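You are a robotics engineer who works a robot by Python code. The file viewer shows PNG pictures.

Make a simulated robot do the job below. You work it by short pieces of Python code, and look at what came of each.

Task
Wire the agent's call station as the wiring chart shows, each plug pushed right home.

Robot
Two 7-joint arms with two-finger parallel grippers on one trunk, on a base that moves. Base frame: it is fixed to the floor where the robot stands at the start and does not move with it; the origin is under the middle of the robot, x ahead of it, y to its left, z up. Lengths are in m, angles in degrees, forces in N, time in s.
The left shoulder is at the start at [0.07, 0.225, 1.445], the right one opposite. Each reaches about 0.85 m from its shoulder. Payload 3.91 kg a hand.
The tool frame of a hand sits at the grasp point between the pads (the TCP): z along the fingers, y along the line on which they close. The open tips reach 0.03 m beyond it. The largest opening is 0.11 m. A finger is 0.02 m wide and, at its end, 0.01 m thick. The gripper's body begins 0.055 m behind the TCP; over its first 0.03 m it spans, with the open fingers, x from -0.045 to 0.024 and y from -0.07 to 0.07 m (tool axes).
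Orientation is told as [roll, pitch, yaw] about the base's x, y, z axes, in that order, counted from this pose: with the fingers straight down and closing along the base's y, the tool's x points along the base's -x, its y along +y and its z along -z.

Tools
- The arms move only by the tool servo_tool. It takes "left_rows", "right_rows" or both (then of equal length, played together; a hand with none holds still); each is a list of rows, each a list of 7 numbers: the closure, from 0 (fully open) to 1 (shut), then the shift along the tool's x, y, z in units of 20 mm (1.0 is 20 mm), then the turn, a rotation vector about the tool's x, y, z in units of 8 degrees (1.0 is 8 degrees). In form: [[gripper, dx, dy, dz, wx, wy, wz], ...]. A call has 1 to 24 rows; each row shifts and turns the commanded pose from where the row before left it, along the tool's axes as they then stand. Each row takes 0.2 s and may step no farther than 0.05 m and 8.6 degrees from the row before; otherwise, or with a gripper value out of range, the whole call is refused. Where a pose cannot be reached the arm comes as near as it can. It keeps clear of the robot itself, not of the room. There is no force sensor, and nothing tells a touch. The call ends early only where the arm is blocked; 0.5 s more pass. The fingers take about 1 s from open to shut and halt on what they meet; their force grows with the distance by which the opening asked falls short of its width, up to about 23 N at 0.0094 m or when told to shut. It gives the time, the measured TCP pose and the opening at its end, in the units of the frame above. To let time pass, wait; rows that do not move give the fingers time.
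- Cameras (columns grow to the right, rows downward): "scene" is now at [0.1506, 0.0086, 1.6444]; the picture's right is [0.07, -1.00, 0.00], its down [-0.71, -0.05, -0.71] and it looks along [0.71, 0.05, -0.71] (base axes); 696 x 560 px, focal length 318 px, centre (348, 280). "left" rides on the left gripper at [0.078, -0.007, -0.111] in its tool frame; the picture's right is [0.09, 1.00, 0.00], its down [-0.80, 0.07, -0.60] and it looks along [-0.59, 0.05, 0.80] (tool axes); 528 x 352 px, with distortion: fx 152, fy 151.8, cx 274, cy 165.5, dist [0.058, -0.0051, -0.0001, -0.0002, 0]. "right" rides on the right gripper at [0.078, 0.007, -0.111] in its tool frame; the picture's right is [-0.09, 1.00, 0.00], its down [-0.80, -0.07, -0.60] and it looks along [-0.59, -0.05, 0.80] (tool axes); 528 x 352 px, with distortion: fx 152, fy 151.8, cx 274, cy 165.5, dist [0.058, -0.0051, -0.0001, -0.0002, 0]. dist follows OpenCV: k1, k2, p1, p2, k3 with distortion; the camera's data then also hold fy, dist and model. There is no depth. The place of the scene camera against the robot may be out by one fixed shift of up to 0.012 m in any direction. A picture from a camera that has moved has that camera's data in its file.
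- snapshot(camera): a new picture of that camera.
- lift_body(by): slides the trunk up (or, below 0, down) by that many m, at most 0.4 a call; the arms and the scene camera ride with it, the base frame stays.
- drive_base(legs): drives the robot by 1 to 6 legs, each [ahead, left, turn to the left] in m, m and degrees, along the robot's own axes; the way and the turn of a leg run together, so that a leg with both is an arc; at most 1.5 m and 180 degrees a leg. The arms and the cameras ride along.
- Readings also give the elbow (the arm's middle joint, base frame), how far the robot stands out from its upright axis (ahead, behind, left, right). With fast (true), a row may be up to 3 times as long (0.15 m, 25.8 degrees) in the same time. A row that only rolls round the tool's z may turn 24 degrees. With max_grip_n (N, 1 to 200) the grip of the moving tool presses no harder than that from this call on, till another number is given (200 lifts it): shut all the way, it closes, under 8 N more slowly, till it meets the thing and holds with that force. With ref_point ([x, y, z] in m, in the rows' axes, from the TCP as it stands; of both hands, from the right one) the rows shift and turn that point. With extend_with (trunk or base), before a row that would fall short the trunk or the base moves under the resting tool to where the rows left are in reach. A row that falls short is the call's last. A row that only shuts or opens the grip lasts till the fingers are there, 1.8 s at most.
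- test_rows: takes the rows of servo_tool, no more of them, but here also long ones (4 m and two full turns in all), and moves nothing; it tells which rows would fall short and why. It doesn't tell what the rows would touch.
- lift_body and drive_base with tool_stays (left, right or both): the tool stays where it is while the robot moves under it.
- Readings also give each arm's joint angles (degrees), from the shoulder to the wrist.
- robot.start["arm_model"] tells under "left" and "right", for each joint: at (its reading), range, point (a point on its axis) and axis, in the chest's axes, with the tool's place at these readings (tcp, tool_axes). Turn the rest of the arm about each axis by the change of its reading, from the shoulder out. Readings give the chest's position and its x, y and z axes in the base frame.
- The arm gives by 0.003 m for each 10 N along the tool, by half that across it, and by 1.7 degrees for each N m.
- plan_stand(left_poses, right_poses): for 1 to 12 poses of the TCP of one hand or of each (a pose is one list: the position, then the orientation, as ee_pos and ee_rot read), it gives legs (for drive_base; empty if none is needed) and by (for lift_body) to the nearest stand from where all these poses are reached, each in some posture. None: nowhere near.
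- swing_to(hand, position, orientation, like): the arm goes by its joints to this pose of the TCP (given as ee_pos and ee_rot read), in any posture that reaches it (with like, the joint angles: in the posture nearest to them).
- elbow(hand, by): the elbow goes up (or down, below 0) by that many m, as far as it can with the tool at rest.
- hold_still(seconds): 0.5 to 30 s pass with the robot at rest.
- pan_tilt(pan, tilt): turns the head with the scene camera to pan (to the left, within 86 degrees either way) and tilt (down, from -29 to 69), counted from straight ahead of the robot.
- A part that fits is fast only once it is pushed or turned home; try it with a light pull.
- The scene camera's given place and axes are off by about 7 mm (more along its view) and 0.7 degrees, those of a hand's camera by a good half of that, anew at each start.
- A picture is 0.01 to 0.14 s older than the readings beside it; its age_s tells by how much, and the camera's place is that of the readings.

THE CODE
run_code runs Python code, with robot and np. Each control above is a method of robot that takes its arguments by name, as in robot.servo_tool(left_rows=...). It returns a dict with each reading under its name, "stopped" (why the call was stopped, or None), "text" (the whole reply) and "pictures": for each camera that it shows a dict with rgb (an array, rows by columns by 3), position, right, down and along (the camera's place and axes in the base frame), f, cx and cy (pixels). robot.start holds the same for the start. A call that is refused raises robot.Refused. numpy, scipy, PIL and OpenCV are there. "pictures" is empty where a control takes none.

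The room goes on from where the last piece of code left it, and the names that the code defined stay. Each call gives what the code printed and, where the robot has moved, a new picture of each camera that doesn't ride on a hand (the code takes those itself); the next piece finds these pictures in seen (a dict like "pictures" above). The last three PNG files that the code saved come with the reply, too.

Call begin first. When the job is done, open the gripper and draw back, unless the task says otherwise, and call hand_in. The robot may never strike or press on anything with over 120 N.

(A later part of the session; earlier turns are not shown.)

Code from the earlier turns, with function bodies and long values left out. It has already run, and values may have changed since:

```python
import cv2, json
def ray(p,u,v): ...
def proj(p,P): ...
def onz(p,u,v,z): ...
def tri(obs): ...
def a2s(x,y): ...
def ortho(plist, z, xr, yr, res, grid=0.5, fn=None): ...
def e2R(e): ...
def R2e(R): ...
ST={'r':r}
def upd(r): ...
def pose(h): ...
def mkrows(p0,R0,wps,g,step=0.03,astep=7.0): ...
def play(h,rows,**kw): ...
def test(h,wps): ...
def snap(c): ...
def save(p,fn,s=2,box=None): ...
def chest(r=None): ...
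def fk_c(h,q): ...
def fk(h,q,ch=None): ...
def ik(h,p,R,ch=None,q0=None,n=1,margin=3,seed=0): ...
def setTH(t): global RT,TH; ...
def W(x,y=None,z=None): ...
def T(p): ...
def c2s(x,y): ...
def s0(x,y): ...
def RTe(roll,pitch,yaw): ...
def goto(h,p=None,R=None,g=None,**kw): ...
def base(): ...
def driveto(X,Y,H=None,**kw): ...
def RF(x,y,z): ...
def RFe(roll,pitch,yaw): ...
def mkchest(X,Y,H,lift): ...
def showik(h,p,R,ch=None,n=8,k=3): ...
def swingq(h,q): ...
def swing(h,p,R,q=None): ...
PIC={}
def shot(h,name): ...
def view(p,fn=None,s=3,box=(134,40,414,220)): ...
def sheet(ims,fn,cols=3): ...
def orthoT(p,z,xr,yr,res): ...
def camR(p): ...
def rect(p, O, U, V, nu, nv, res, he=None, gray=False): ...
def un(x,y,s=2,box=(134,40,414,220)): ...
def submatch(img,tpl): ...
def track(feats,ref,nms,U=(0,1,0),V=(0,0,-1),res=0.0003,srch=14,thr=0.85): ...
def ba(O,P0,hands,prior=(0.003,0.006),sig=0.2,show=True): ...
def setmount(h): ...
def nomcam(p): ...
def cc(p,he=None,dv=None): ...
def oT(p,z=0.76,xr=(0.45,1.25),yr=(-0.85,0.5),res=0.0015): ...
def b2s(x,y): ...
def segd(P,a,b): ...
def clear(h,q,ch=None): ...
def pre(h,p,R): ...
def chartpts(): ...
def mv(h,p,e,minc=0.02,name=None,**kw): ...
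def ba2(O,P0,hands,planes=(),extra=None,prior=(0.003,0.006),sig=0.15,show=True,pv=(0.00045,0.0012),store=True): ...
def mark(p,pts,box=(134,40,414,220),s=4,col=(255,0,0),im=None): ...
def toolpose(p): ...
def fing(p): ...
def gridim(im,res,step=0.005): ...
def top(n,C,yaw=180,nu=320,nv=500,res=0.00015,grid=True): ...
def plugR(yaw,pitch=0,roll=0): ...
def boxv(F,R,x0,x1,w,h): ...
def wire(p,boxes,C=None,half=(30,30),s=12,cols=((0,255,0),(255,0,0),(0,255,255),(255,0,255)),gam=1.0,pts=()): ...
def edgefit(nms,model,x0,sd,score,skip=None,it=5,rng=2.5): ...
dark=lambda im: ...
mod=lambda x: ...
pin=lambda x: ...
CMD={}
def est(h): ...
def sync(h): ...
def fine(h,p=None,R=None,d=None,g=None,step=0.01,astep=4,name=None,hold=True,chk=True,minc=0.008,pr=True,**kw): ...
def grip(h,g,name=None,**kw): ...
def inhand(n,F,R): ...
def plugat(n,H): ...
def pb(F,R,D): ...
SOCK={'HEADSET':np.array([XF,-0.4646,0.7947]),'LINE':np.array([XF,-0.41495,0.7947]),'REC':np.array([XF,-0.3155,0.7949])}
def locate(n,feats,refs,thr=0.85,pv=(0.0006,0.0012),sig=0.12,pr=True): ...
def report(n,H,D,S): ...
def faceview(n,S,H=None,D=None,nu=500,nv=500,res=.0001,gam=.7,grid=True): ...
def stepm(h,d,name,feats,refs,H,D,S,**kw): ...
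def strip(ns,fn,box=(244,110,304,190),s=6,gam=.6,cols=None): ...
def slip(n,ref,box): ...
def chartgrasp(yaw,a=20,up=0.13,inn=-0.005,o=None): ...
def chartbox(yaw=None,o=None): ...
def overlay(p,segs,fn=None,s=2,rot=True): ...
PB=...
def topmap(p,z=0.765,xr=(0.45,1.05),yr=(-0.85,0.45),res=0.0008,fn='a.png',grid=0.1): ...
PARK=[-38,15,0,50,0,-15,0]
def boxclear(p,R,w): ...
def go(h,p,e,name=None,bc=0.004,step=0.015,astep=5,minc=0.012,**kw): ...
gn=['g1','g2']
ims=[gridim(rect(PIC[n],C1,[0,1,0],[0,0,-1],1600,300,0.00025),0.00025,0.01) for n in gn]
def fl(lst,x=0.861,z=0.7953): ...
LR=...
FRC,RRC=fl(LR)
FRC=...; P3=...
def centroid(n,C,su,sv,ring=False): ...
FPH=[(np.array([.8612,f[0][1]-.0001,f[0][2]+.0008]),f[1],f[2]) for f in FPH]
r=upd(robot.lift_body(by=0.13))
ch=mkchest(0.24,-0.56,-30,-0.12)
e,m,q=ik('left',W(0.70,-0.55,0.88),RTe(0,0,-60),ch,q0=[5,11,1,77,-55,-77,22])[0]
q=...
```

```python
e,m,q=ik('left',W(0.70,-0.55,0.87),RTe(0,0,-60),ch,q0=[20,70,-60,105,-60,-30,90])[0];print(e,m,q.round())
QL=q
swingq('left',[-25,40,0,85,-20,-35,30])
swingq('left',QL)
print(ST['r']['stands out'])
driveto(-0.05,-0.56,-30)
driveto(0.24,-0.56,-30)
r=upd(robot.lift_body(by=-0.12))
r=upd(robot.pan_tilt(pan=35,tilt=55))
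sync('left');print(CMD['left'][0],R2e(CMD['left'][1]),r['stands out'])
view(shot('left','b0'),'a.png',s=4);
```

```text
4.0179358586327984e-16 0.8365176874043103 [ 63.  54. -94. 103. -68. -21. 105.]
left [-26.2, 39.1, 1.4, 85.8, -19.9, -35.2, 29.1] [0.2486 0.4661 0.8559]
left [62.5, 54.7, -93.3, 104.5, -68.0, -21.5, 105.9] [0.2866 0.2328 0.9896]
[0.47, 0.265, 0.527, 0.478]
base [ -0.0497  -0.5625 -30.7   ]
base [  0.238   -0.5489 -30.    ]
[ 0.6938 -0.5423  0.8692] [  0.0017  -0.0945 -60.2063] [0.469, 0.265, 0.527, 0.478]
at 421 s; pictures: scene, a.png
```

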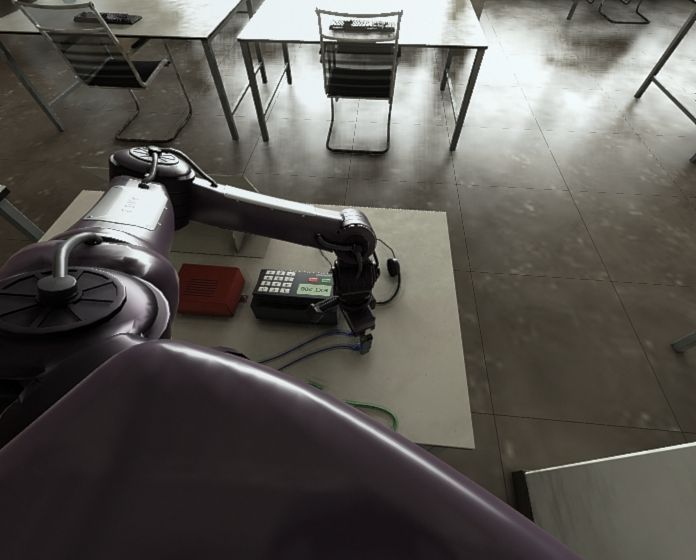

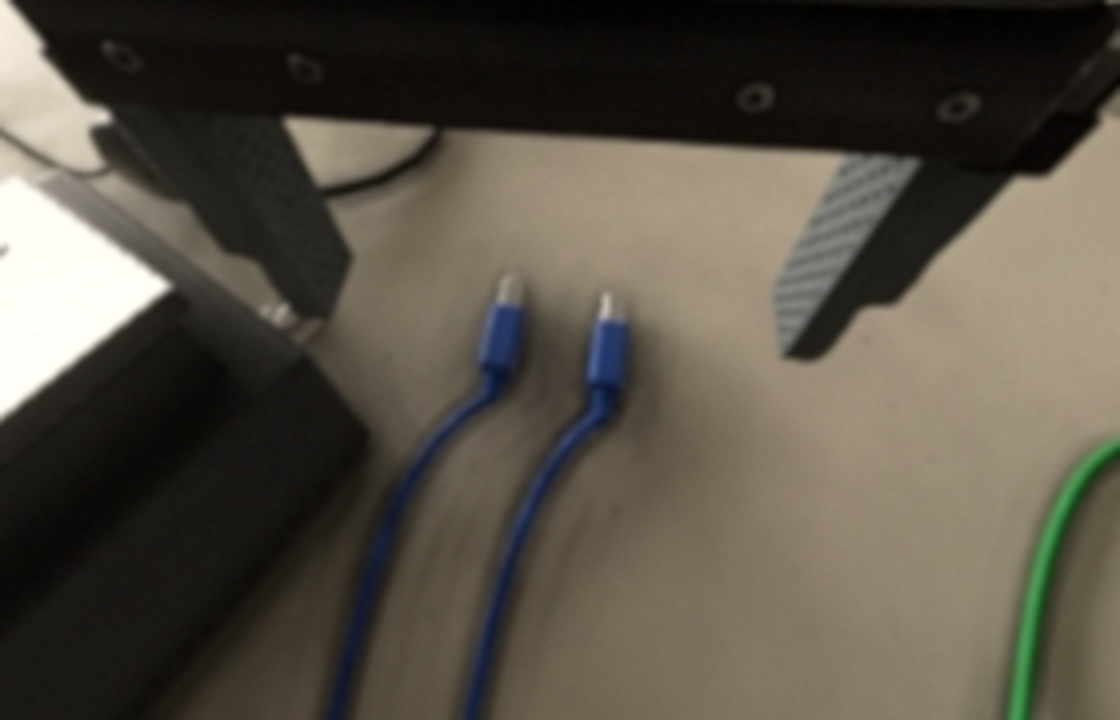

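```python
grip('left',0.6)
go('left',(0.71,-0.58,0.83),(0,0,-62),name='b1')
go('left',(0.70,-0.60,0.825),(0,-20,-30),name='b2')
go('left',(0.735,-0.59,0.83),(0,-12,-105),name='b3')
go('left',(0.725,-0.57,0.81),(0,0,-62),name='b4')
bn=['b0','b1','b2','b3','b4']
sheet([view(PIC[n],s=4,box=(174,70,374,200)) for n in bn[1:]],'a.png',2)
```

```text
[ 0.6939 -0.5428  0.8686] err mm [ 0.1 -0.4 -0.6] w 0.0439
b1 [ 0.7102 -0.5815  0.8296] [  0.1   0.3 -61.8] err mm [ 0.2 -1.5 -0.4] w 0.0439 [ 60.  45. -94.  91. -65. -21. 101.] ('up', np.float64(0.311))
b2 [ 0.7001 -0.6014  0.8242] [  0.1 -20.1 -29.8] err mm [ 0.1 -1.4 -0.8] w 0.0439 [ 51.  51. -93. 104. -41. -44. 124.] ('up', np.float64(0.317))
b3 [ 0.7352 -0.5918  0.8303] [  -0.1  -11.9 -104.9] err mm [ 0.2 -1.8  0.3] w 0.0439 [  67.   50. -104.   90.  -48.   -8.   52.] ('fore', np.float64(0.297))
b4 [ 0.7246 -0.572   0.8093] [ -0.1   0.2 -61.8] err mm [-0.4 -2.  -0.7] w 0.0439 [ 62.  44. -99.  87. -60. -18.  98.] ('fore', np.float64(0.305))
at 434 s; pictures: scene, a.png
```

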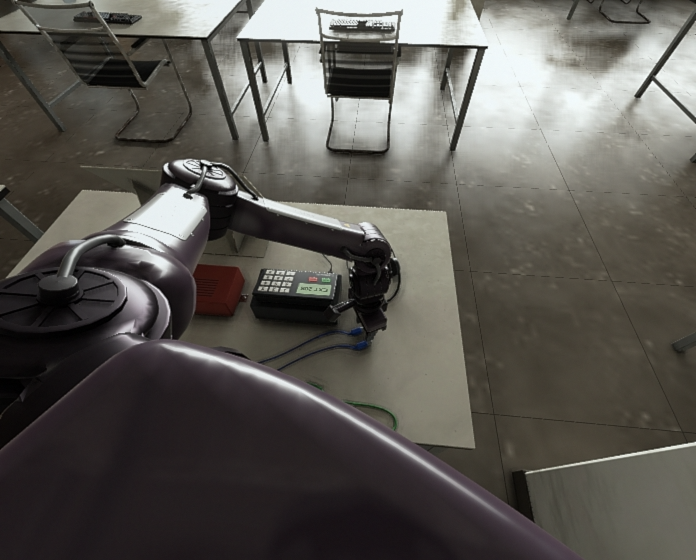

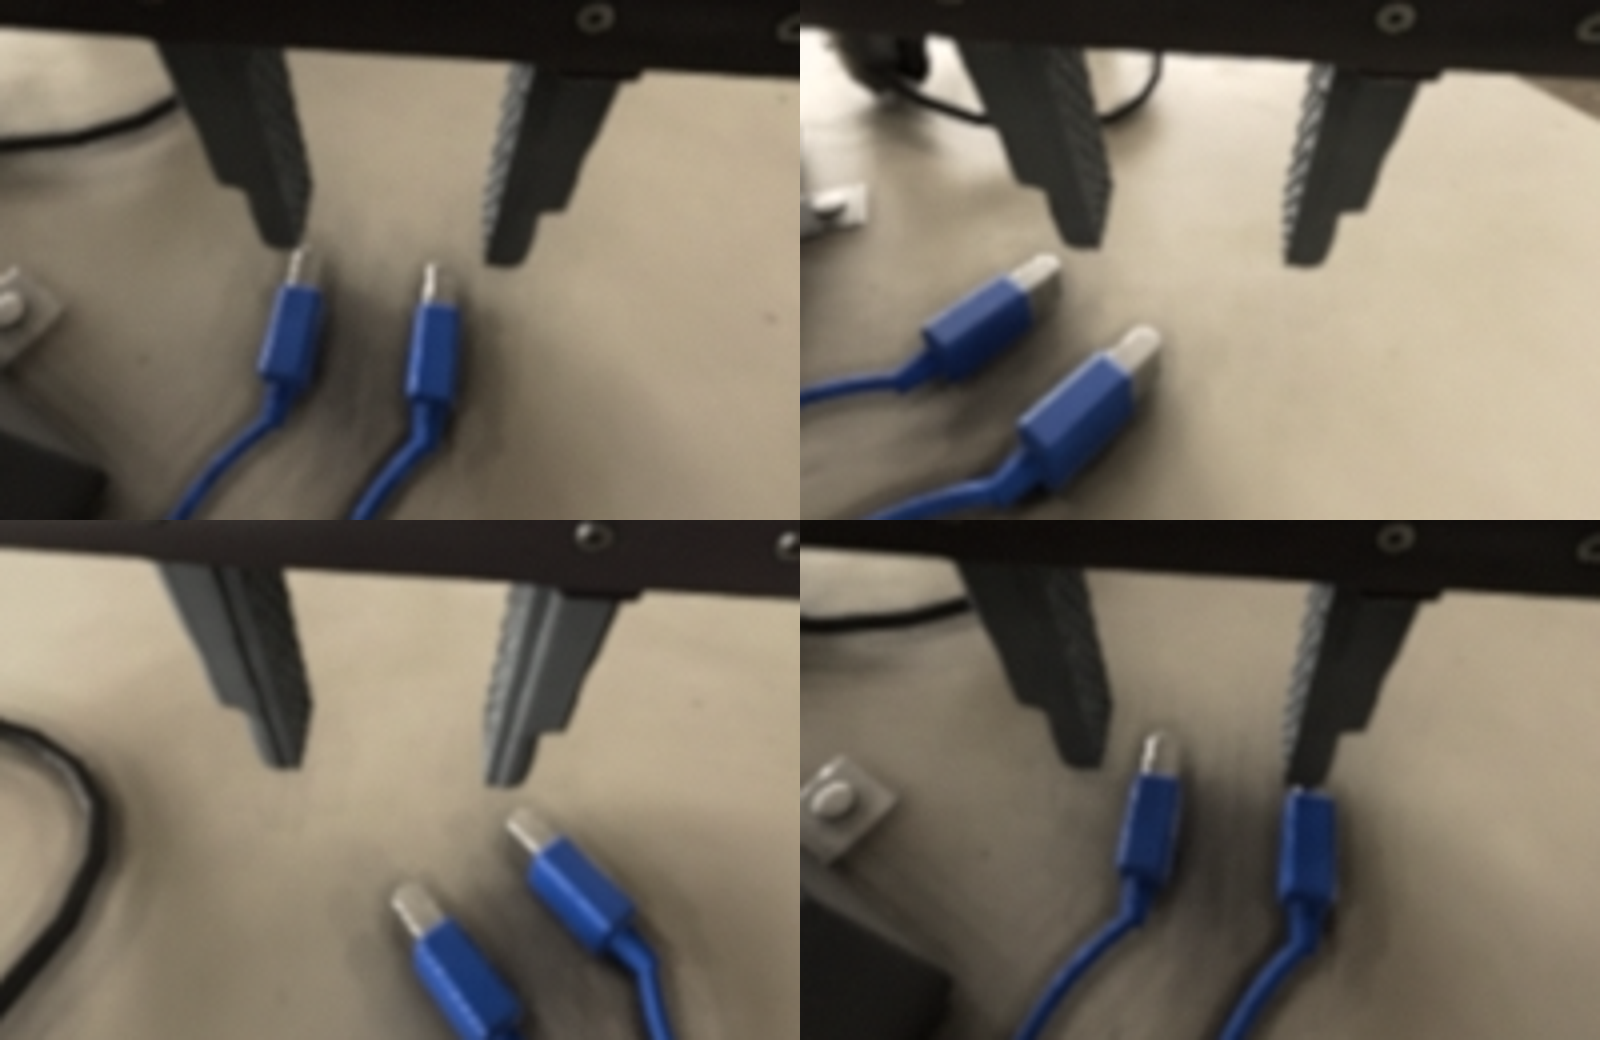

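```python
bx=(174,70,374,200)
oA=[(cc(PIC['b1']),*un(291,338,4,bx)),(cc(PIC['b2']),*un(980-800,328,4,bx)),(cc(PIC['b4']),*un(1150-800,828-520,4,bx))]
oB=[(cc(PIC['b1']),*un(433,357,4,bx)),(cc(PIC['b2']),*un(1078-800,418,4,bx)),(cc(PIC['b3']),*un(582,897-520,4,bx)),(cc(PIC['b4']),*un(1308-800,850-520,4,bx))]
A0=T(tri(oA)[0]);B0=T(tri(oB)[0]);print(A0,B0)
blue=lambda im:im[...,2]-im[...,0]
mod2=lambda x:boxv(x[:3],plugR(x[3],x[8],x[7]),-x[4],0,x[5],x[6])
res={}
for nm,C in (('A',A0),('B',B0)):
    for roll in (-30,0,30):
        x=edgefit(bn,mod2,[*(C+plugR(-62)@[.014,0,0]),-62,.028,.013,.013,roll,0],[.005,.005,.003,8,.003,.003,.003,30,5],blue,skip=lambda a,b:a<4 and b<4);print(nm,x);res[nm,roll]=x
sheet([wire(PIC[n],[mod2(res[k,0])],s=8,half=(27,30),gam=.7) for k in 'AB' for n in bn[1:]],'a.png',4)
sheet([wire(PIC[n],[],C=res[k,0][:3]+plugR(-62)@[-.01,0,0],s=8,half=(27,30),gam=.7) for k in 'AB' for n in bn[1:]],'b.png',4)
```

```text
[ 0.7252 -0.5501  0.765 ] [ 0.6882 -0.567   0.7663]
edges 274 rms 1.0417364267258196
A [  0.7305  -0.562    0.7666 -66.3813   0.0282   0.0104   0.0117 -21.516   -4.9746]
edges 282 rms 0.4957235529342514
A [  0.7302  -0.5613   0.7665 -64.706    0.0279   0.0114   0.0129  -1.1734  -0.7309]
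edges 284 rms 0.4971220472383259
A [  0.7302  -0.5613   0.7664 -64.7999   0.0279   0.0113   0.0129  -1.0253  -0.6074]
edges 292 rms 0.3628763377673107
B [  0.6939  -0.5788   0.7662 -65.032    0.0285   0.0122   0.0121  -2.9008   0.8095]
edges 292 rms 0.3596881648947747
B [  0.6939  -0.5788   0.7662 -65.0004   0.0285   0.0122   0.012   -2.8959   0.9054]
edges 256 rms 1.0173621316226096
B [  0.6947  -0.5797   0.7672 -62.8392   0.0286   0.01     0.01    36.1761 -11.0125]
at 434 s; pictures: a.png, b.png
```

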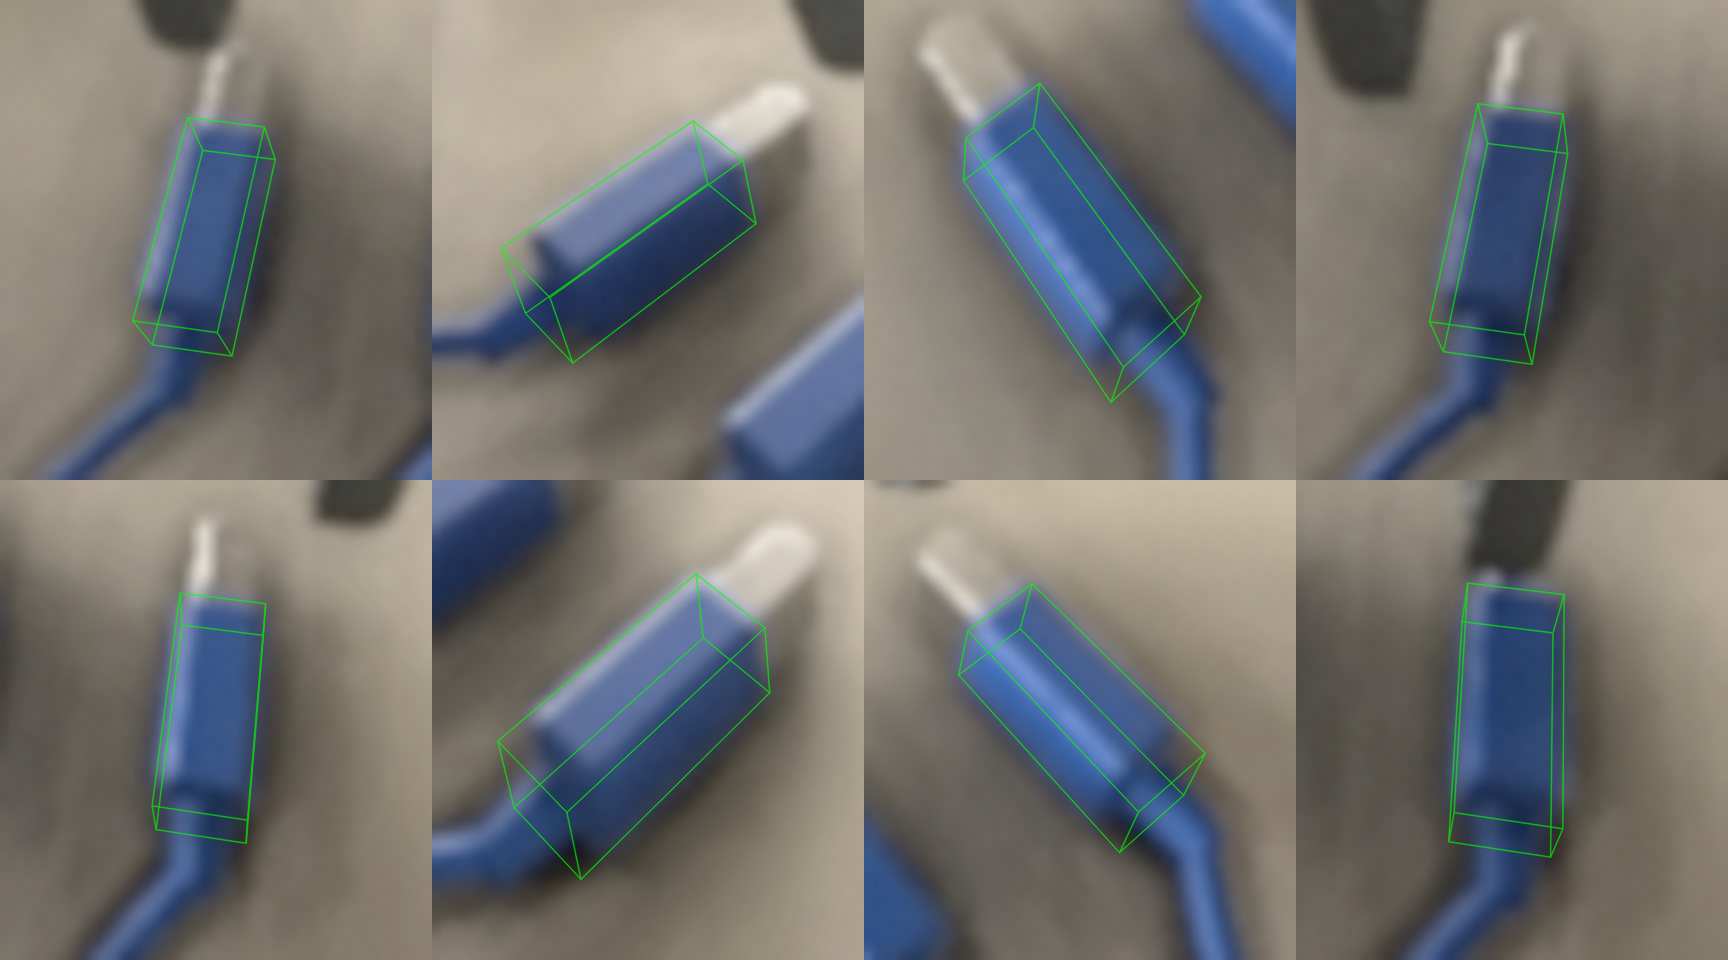

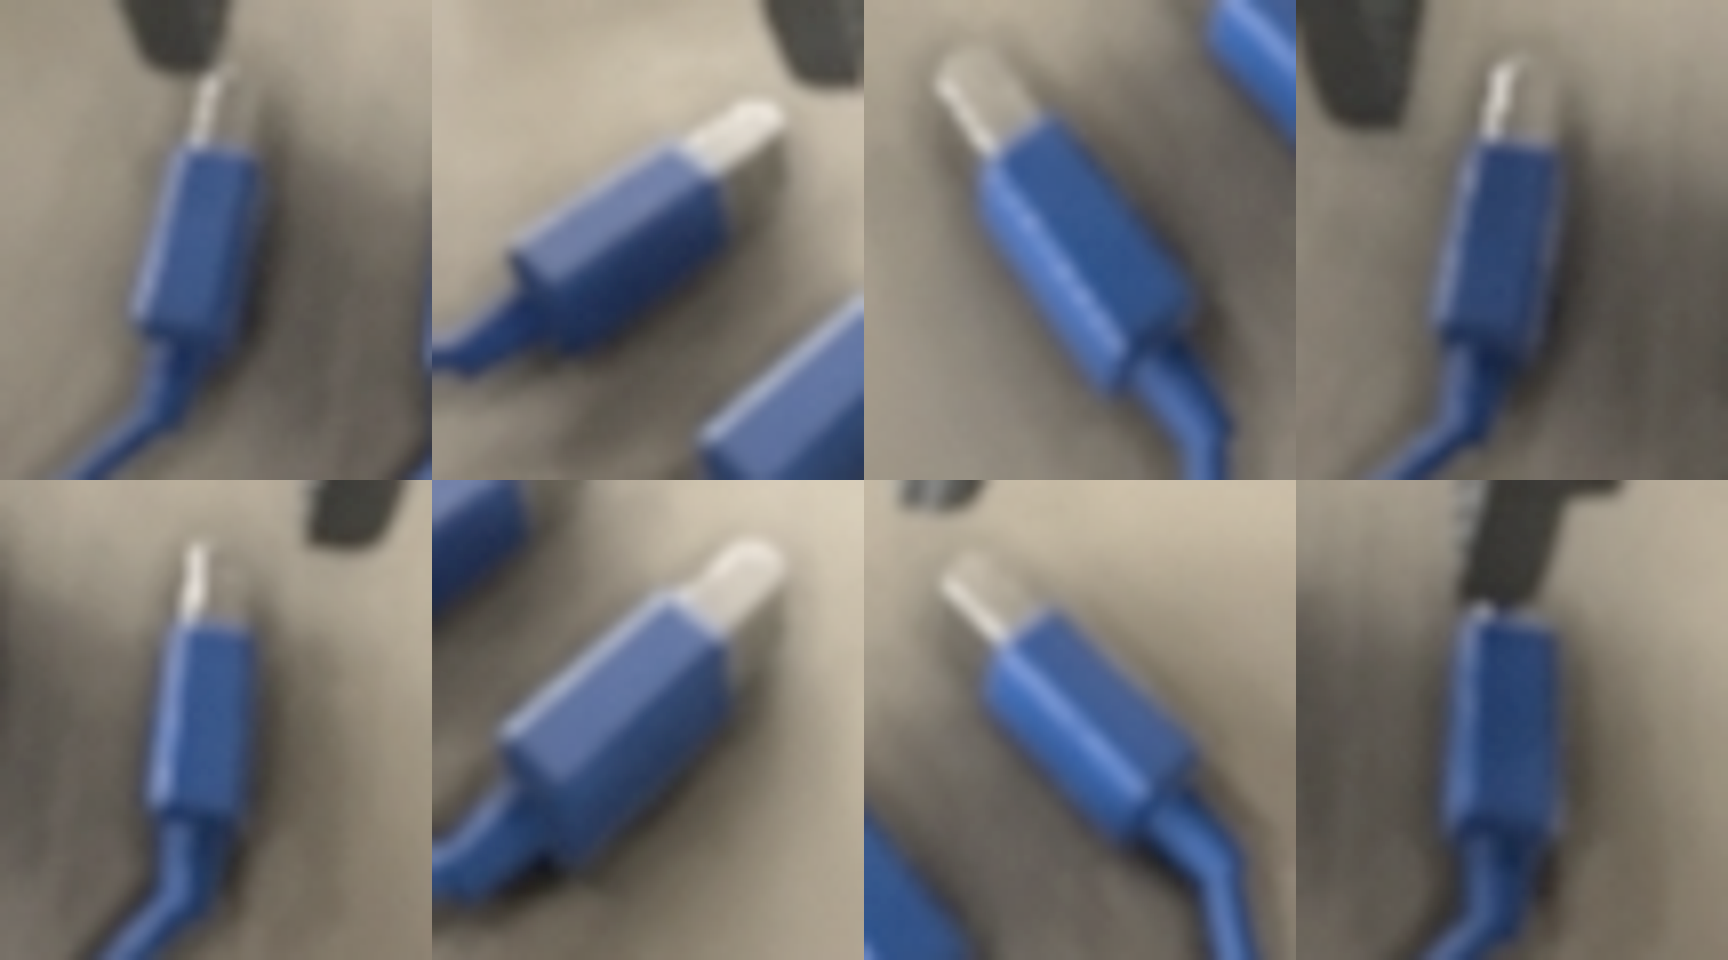

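```python
go('left',(0.73,-0.62,0.84),(0,-25,-35),step=0.02)
go('left',(0.745,-0.645,0.815),(0,-50,-25),name='b5')
go('left',(0.76,-0.64,0.808),(0,-50,-10),name='b6')
for k in 'AB':
    x=res[k,0];print(k,[np.linalg.norm(W(x[:3])-PIC[n]['position']).round(3) for n in ['b5','b6']])
sheet([wire(PIC[n],[],C=res['B',0][:3]*.6+res['A',0][:3]*.4,s=6,half=(70,55),gam=.7) for n in ['b5','b6']],'a.png',2)
```

```text
[ 0.7293 -0.6212  0.8409] [  0.2 -24.9 -35.1] err mm [-0.7 -1.2  0.9] w 0.0439 [ 54.  52. -95. 103. -35. -42. 115.] ('up', np.float64(0.317))
b5 [ 0.7445 -0.6464  0.816 ] [  0.1 -49.9 -25. ] err mm [-0.5 -1.4  1. ] w 0.0439 [  54.   41. -119.   95.   25.  -57.   95.] ('up', np.float64(0.31))
b6 [ 0.7594 -0.6415  0.8071] [  0.4 -50.  -10.5] err mm [-0.6 -1.5 -0.9] w 0.0439 [  47.   38. -109.   90.   21.  -67.  101.] ('up', np.float64(0.315))
A [np.float64(0.132), np.float64(0.134)]
B [np.float64(0.099), np.float64(0.099)]
at 440 s; pictures: scene, a.png
```

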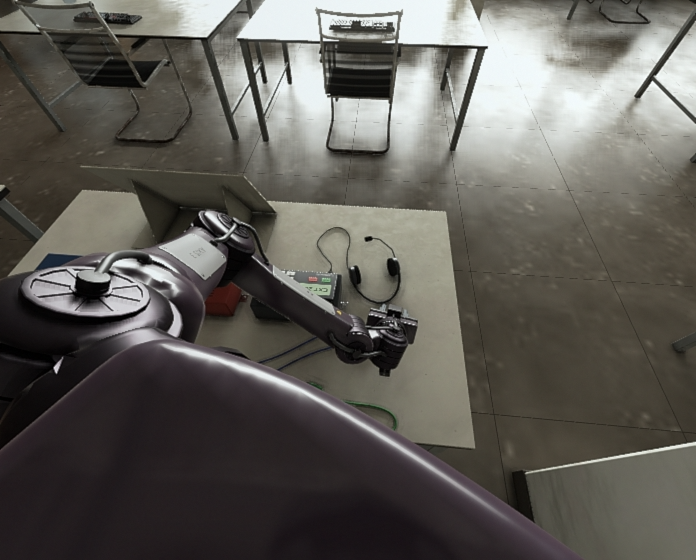

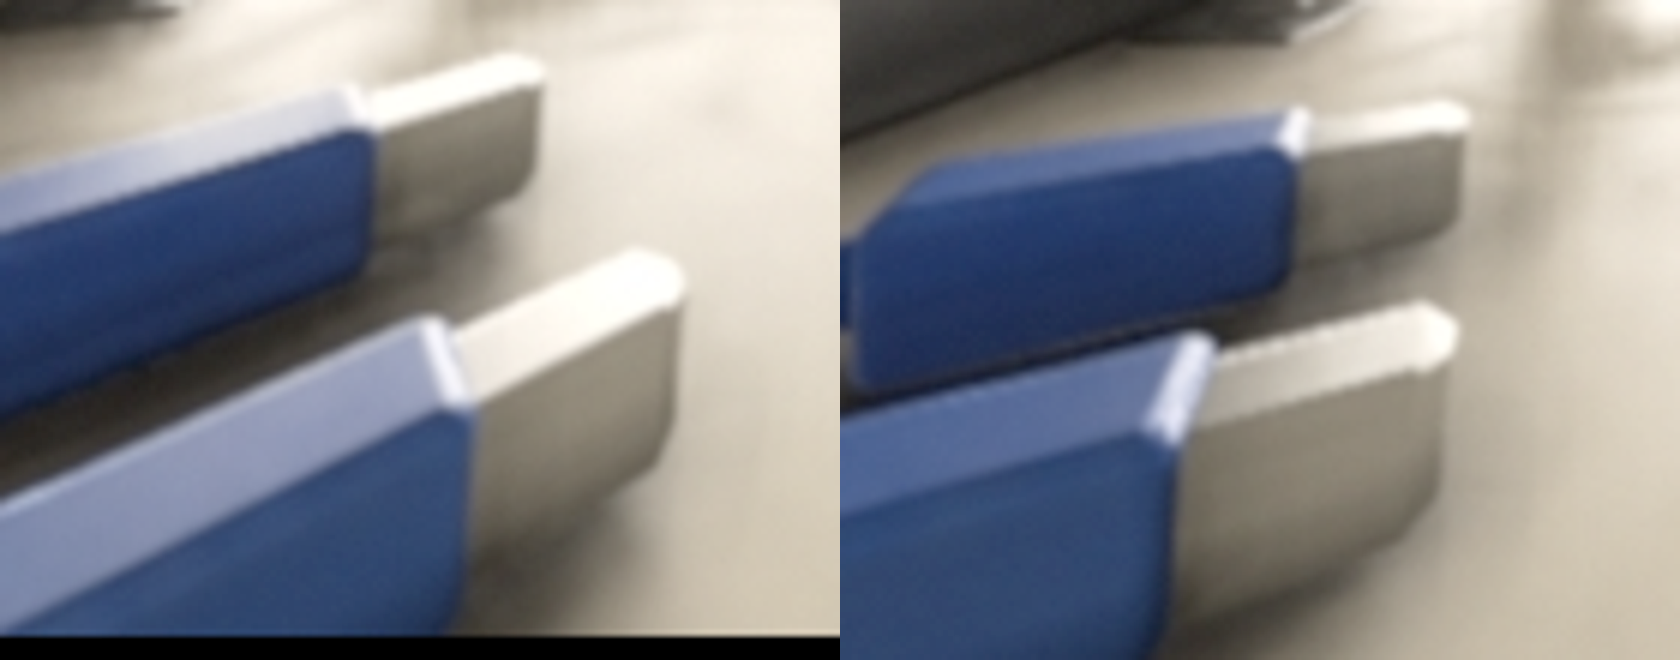

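```python
bn=['b0','b1','b2','b3','b4','b5','b6']
for k in 'AB':
    x=res[k,0].copy();x[7]=0;x[8]=0
    res[k]=edgefit(bn,mod2,x,[.005,.005,.003,8,.003,.003,.003,3,1],blue,skip=lambda a,b:a<4 and b<4,rng=3.5);print(k,res[k])
def tipb(x,l,w,h): return boxv(x[:3],plugR(x[3],x[8],x[7]),0,l,w,h)
ims=[]
for k in 'AB':
  x=res[k]
  for n in ['b3','b5','b6']:
    ims.append(wire(PIC[n],[mod2(x),tipb(x,.014,.0117,.008),tipb(x,.014,.008,.0117)],C=x[:3]+plugR(x[3])@[.004,0,0],s=8 if n!='b3' else 16,half=(36,36) if n!='b3' else (18,18),gam=.8))
sheet(ims,'a.png',3)
```

```text
edges 1158 rms 1.5209519525080035
A [  0.7305  -0.5608   0.7666 -62.4838   0.0672   0.01     0.0137   2.8256  -2.1109]
edges 968 rms 1.6056635462265019
B [  0.6933  -0.578    0.7658 -65.4664   0.0539   0.0114   0.0144  -2.2059  -2.3494]
at 440 s; pictures: a.png
```

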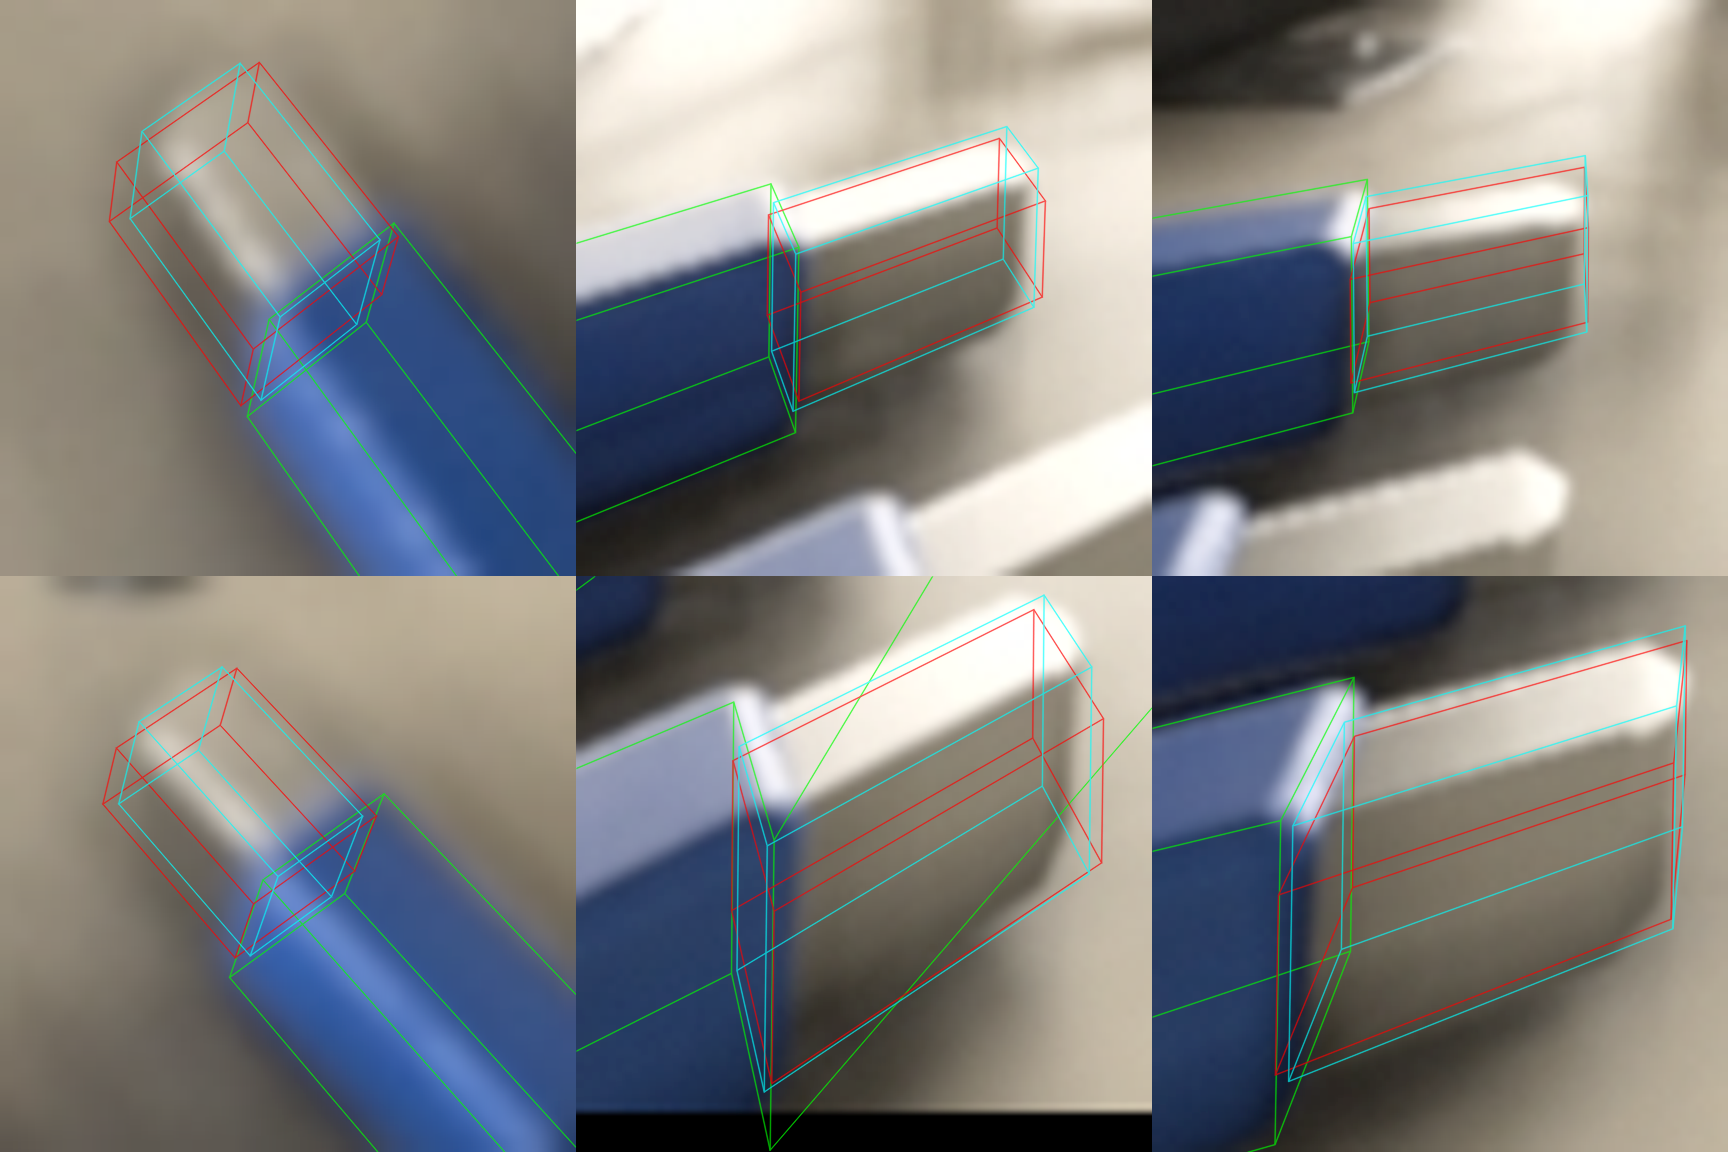

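```python
go('left',(0.72,-0.60,0.86),(0,-20,-45),step=0.02)
go('left',(0.66,-0.40,0.92),(0,0,-90),step=0.03)
DB=dict(L=.0255,w=.014,h=.012,l=.014,tw=.0117,th=.008)
def helperpose(F,yaw,pitch,s0,ztab=0.7598,clr=0.0012):
    # hand facing the plug from its front, upper fingertip corner s0 ahead of the body
    R=e2R([0,pitch,yaw+180]);f=plugR(yaw)[:,0]
    up=R@[-.01,0,.03];lo=R@[.01,0,.03]
    p=np.array(F,float)+f*s0-np.array([up[0],up[1],0]);p[2]=ztab+clr-lo[2]
    return p,R
xA=np.array([0.7302,-0.5613,0.7665,-64.8]);xB=np.array([0.6939,-0.5788,0.7663,-65.0])
pH,RH=helperpose(xA[:3],xA[3],-35,0.0015);print(pH)
RA=plugR(xA[3]);Hh=(RH.T@(xA[:3]-pH),RH.T@RA);print(Hh[0])
def tool_for(F,Rp,H):
    R=Rp@H[1].T;return np.array(F)-R@H[0],R
ch=mkchest(0.24,-0.45,0,-0.12)
showik('right',W(pH),RT@RH,ch,k=3,n=12)
for yw in (-90,-75):
  for roll in (90,-90):
    p,R=tool_for([0.66,-0.50,0.90],plugR(yw,0,roll),Hh);print(yw,roll,R[:,2]);showik('right',W(p),RT@R,ch,k=2,n=12)
showik('left',W(0.66,-0.487,0.925),RTe(0,0,-90),ch,k=2,n=12);
```

```text
[ 0.7198 -0.6008  0.8596] [  0.3 -20.  -45. ] err mm [-0.2 -0.8 -0.4] w 0.0439 [ 47.  56. -82. 107. -46. -37. 106.] ('fore', np.float64(0.319))
 [ 0.66   -0.4018  0.9212] [ -0.    0.2 -89.8] err mm [-0.  -1.8  1.2] w 0.0439 [ 51.  86. -83. 125. -65. -20.  64.] ('body', np.float64(0.275))
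[ 0.7417 -0.5856  0.7913]
[-0.0078  0.      0.0358]
right err 0.0000 lim 0.72 [  61.   18. -103.   36.  -58.   35.   -5.] elbow [ 0.5645 -0.7481  1.1826]
right err 0.0000 lim 0.72 [  61.   18. -103.   36.  -59.   35.   -5.] elbow [ 0.5644 -0.7479  1.1823]
right err 0.0000 lim 0.72 [  61.   18. -102.   36.  -59.   35.   -5.] elbow [ 0.5644 -0.7477  1.1822]
-90 90 [ 0.8192  0.5736 -0.    ]
right err 0.0000 lim 0.52 [ -8.  42. -58.  98.  33.  21. -62.] elbow [ 0.2876 -0.8596  1.0904]
right err 0.0000 lim 0.54 [-10.  41. -56.  98.  31.  22. -63.] elbow [ 0.2812 -0.8569  1.089 ]
-90 -90 [-0.8192  0.5736 -0.    ]
right err 0.0615 lim 1.00 [  54.    3. -127.   10.   10.  112.  138.] elbow [ 0.5468 -0.6703  1.1391]
right err 0.1196 lim 1.00 [  51.   -2.   54.    5.  -13. -112.  -40.] elbow [ 0.5505 -0.6799  1.144 ]
-75 90 [ 0.6428  0.766  -0.    ]
right err 0.0000 lim 0.47 [ -2.  47. -56.  95.  17.  30. -58.] elbow [ 0.3131 -0.8815  1.1084]
right err 0.0000 lim 0.53 [ -9.  44. -46.  96.   8.  31. -64.] elbow [ 0.2904 -0.87    1.0988]
-75 -90 [-0.9397  0.342  -0.    ]
right err 0.1054 lim 1.00 [  56.   -2. -139.    9.   13.  112.  135.] elbow [ 0.5521 -0.6493  1.1476]
right err 0.1058 lim 1.00 [  57.   -2. -140.    9.    8.  112.  131.] elbow [ 0.5533 -0.6475  1.1495]
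left err 0.0000 lim 0.83 [  87.    2. -113.   85.  -67.   -1.   83.] elbow [ 0.6103 -0.2291  1.3024]
left err 0.0000 lim 0.85 [  85.    3. -111.   84.  -69.   -2.   82.] elbow [ 0.6096 -0.2262  1.2948]
at 446 s; pictures: scene
```

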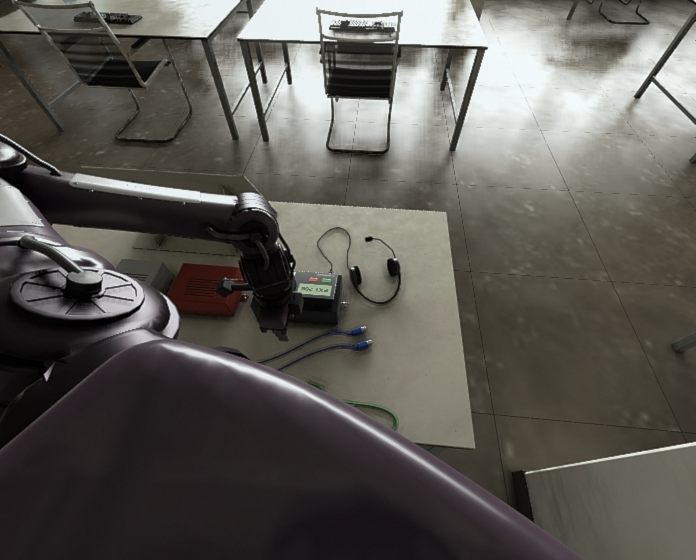

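```python
pH,RH=helperpose(xA[:3],xA[3],-25,0.0015);Hh=(RH.T@(xA[:3]-pH),RH.T@RA);print(pH,Hh[0])
FH=np.array([0.66,-0.50,0.90]);RHO=plugR(-90,0,90)
pR,RR=tool_for(FH,RHO,Hh)
r=upd(robot.lift_body(by=0.12))
driveto(-0.08,-0.3,0)
e,m,q=ik('right',W(pR+[-0.03,-0.12,0.03]),RT@RR,ch,q0=[-8,42,-58,98,33,21,-62])[0];print(e,q.round())
swingq('right',[-25,35,-10,85,0,-20,0])
swingq('right',q)
print(T(pose('left')[0]),T(pose('right')[0]),ST['r']['stands out'])
driveto(0.0,-0.45,0)
driveto(0.24,-0.45,0)
print(T(pose('left')[0]),T(pose('right')[0]))
r=upd(robot.pan_tilt(pan=0,tilt=60))
```

```text
[ 0.7401 -0.5823  0.7924] [-0.0101  0.      0.0333]
base [-0.0669 -0.3085 -0.4   ]
4.507738777851517e-16 [-19.  57. -55. 106.  50.  21. -52.]
right [-26.1, 34.3, -8.5, 85.5, -0.4, -19.4, -1.0] [ 0.3154 -0.7027  0.8463]
right [-20.3, 57.0, -54.5, 106.6, 49.9, 21.5, -51.8] [ 0.292  -0.5054  1.0465]
[0.22   0.0329 1.0411] [ 0.292  -0.5054  1.0465] [0.393, 0.265, 0.592, 0.546]
base [-0.0018 -0.4485  0.1   ]
base [ 0.2407 -0.4516 -0.1   ]
[ 0.5296 -0.109   1.0398] [ 0.6043 -0.6464  1.0469]
at 462 s; pictures: scene
```

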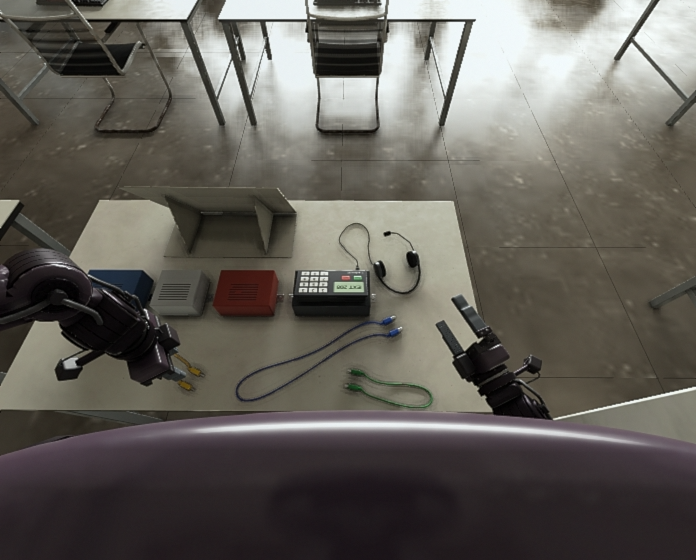

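```python
r=upd(robot.lift_body(by=-0.12))
sync('left');sync('right')
grip('right',0.93)
go('right',pR,RR,step=0.025)
ZH=0.024;SH=0.0145
Hi=(np.array([-SH,0,ZH]),np.diag([-1.,1,-1]))
pL,RL=tool_for(FH,plugR(-90),Hi);print(pL,R2e(RL))
go('left',[0.62,-0.36,0.95],RL,step=0.03,astep=7,g=0.7)
print(test('left',[(W(pL+[0,0.04,0.03]),RT@RL),(W(pL+[0,0,0.03]),RT@RL),(W(pL),RT@RL)]))
```

```text
[ 0.6022 -0.6474  0.9268] err mm [-1.1  0.1 -0.7] w 0.0068
 [ 0.6333 -0.5225  0.9   ] [-89.8  -0.  115. ] err mm [-0.7  0.8 -0. ] w 0.0068 [-11.  36. -60.  98.  42.  17. -65.] ('fing', np.float64(0.398))
[ 0.66   -0.4855  0.924 ] [  0.   0. -90.]
 [ 0.618  -0.3595  0.9503] [ -0.2  -0.1 -89.8] err mm [-2.   0.5  0.3] w 0.0331 [  87.   31. -108.  112.  -73.  -10.   81.] ('body', np.float64(0.297))
every row is in reach
at 472 s; pictures: scene
```

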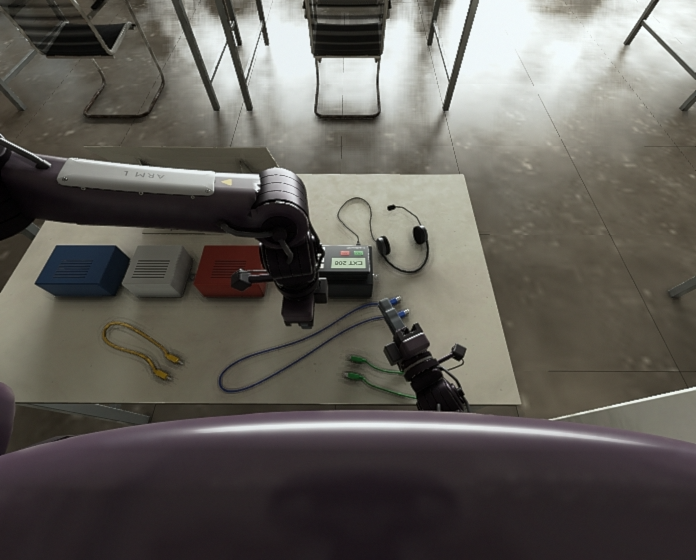

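```python
go('left',[0.62,-0.28,0.94],RL,step=0.03)
grip('right',0.76)
go('right',[0.72,-0.62,0.88],RH,step=0.025,astep=6)
go('right',pH+[0,0,0.035],RH,name='ha0')
go('right',pH+[0,0,0.018],RH,name='ha1')
DS=dict(L=.0255,w=.012,h=.014,l=.014,tw=.008,th=.0117)
def fingbox(n):
    t,R=toolpose(PIC[n]);w=PIC[n]['w']/2
    return [np.array([t+R@[x,y,z] for x in(-.01,.01) for y in(s*w,s*(w+.01)) for z in(0,.03)]) for s in(1,-1)]
sheet([wire(PIC[n],pb(xA[:3],RA,DS),s=9,half=(45,42),gam=.8) for n in ['ha0','ha1']],'a.png',2)
```

```text
[ 0.6179 -0.2787  0.9408] [ -0.2  -0.1 -89.8] err mm [-2.1  1.3  0.8] w 0.0331 [  87.   46. -112.  116.  -69.  -12.   69.] ('body', np.float64(0.279))
 [ 0.6331 -0.5229  0.8997] err mm [-0.9  0.3 -0.3] w 0.0266
 [ 0.7214 -0.6195  0.8797] [ -0.1 -25.2 115.4] err mm [ 1.4  0.5 -0.3] w 0.0266 [ 50.  37. -61.  70. -81.  -4.  -2.] ('body', np.float64(0.383))
ha0 [ 0.7393 -0.5822  0.8275] [ -0.1 -25.1 115.4] err mm [-0.8  0.2  0. ] w 0.0266 [ 56.  28. -78.  57. -70.   3.  -4.] ('body', np.float64(0.35))
ha1 [ 0.7395 -0.581   0.8103] [ -0.1 -25.2 115.4] err mm [-0.6  1.4 -0.1] w 0.0266 [ 55.  26. -79.  53. -69.   4.  -6.] ('body', np.float64(0.343))
at 483 s; pictures: scene, a.png
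```

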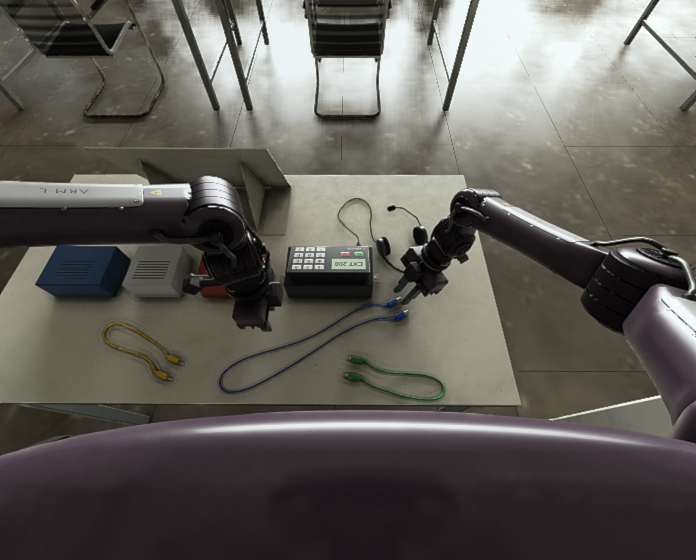

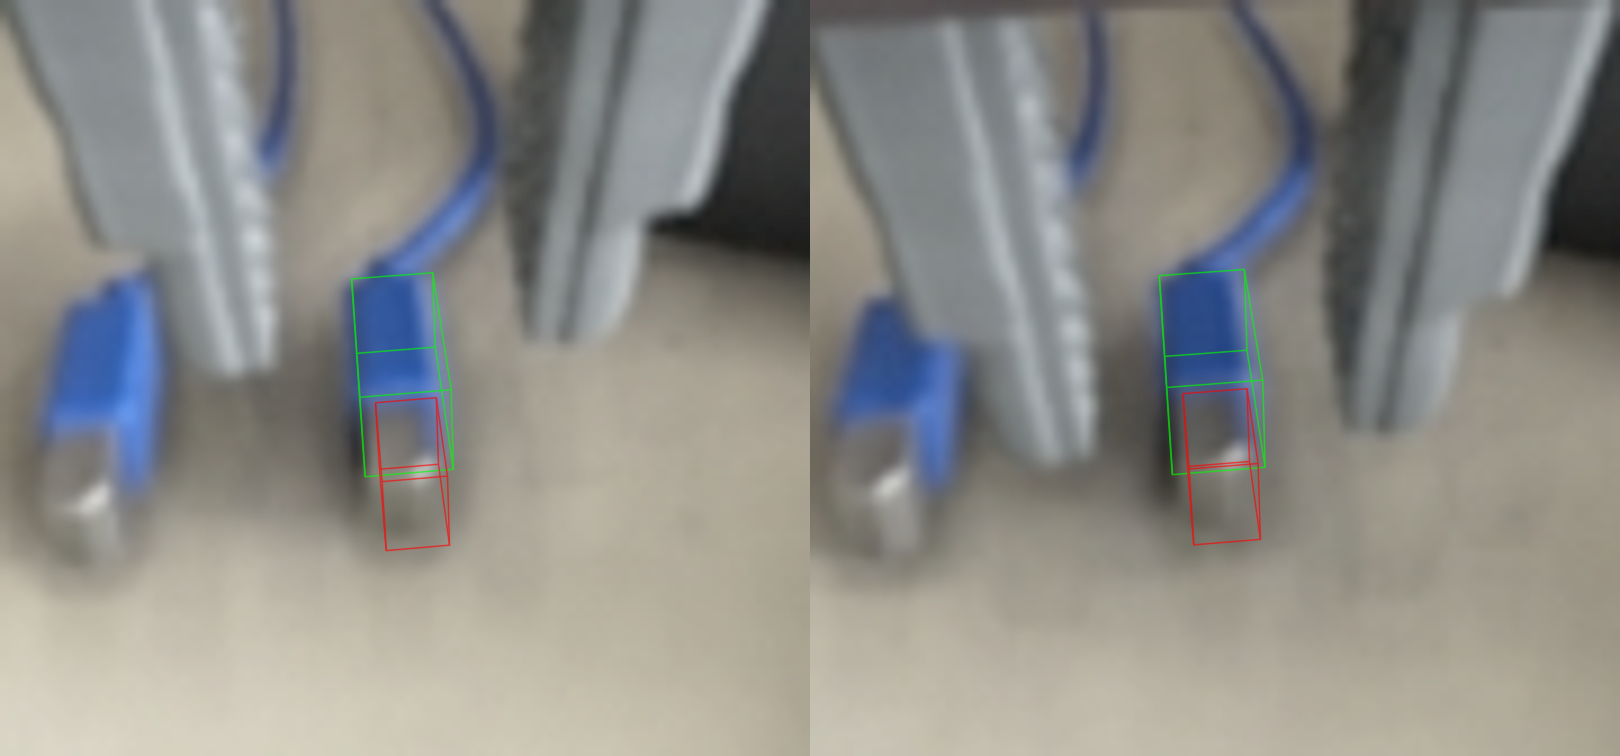

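```python
go('right',pH+[0.0003,-0.0008,0.0],RH,name='ha2',step=0.006)
grip('right',0.89);grip('right',1.0,name='ha3')
Hh=inhand('ha3',xA[:3],RA);print(Hh[0])
fine('right',d=[0,0,0.02],name='ha4',step=0.006)
fine('right',d=[-0.005,0.01,0.04],name='ha5',step=0.01)
sheet([wire(PIC['ha2'],pb(xA[:3],RA,DS),s=7,half=(30,42),gam=.8)]+[wire(PIC[n],pb(*plugat(n,Hh),DS),s=7,half=(30,42),gam=.8) for n in ['ha3','ha4','ha5']],'a.png',4)
```

```text
ha2 [ 0.7392 -0.5826  0.793 ] [ -0.2 -25.1 115.4] err mm [-1.2  0.5  0.6] w 0.0266 [ 55.  24. -80.  48. -67.   5.  -8.] ('body', np.float64(0.338))
 [ 0.7398 -0.5824  0.793 ] err mm [-0.6  0.7  0.6] w 0.0117
ha3 [ 0.7393 -0.5823  0.7929] err mm [-1.1  0.8  0.5] w 0.0071
[-0.0095 -0.0008  0.0336]
ha4 [ 0.7395 -0.5828  0.812 ] [  0.  -25.1 115.4] err mm [-0.9  0.3 -0.4] w 0.0003 [ 55.  26. -78.  53. -69.   4.  -6.] ('body', np.float64(0.344))
ha5 [ 0.7344 -0.5735  0.8532] [  0.  -25.2 115.4] err mm [-1.  -0.4  0.8] w 0.0003 [ 56.  30. -75.  64. -73.   1.   1.] ('body', np.float64(0.343))
at 492 s; pictures: scene, a.png
```

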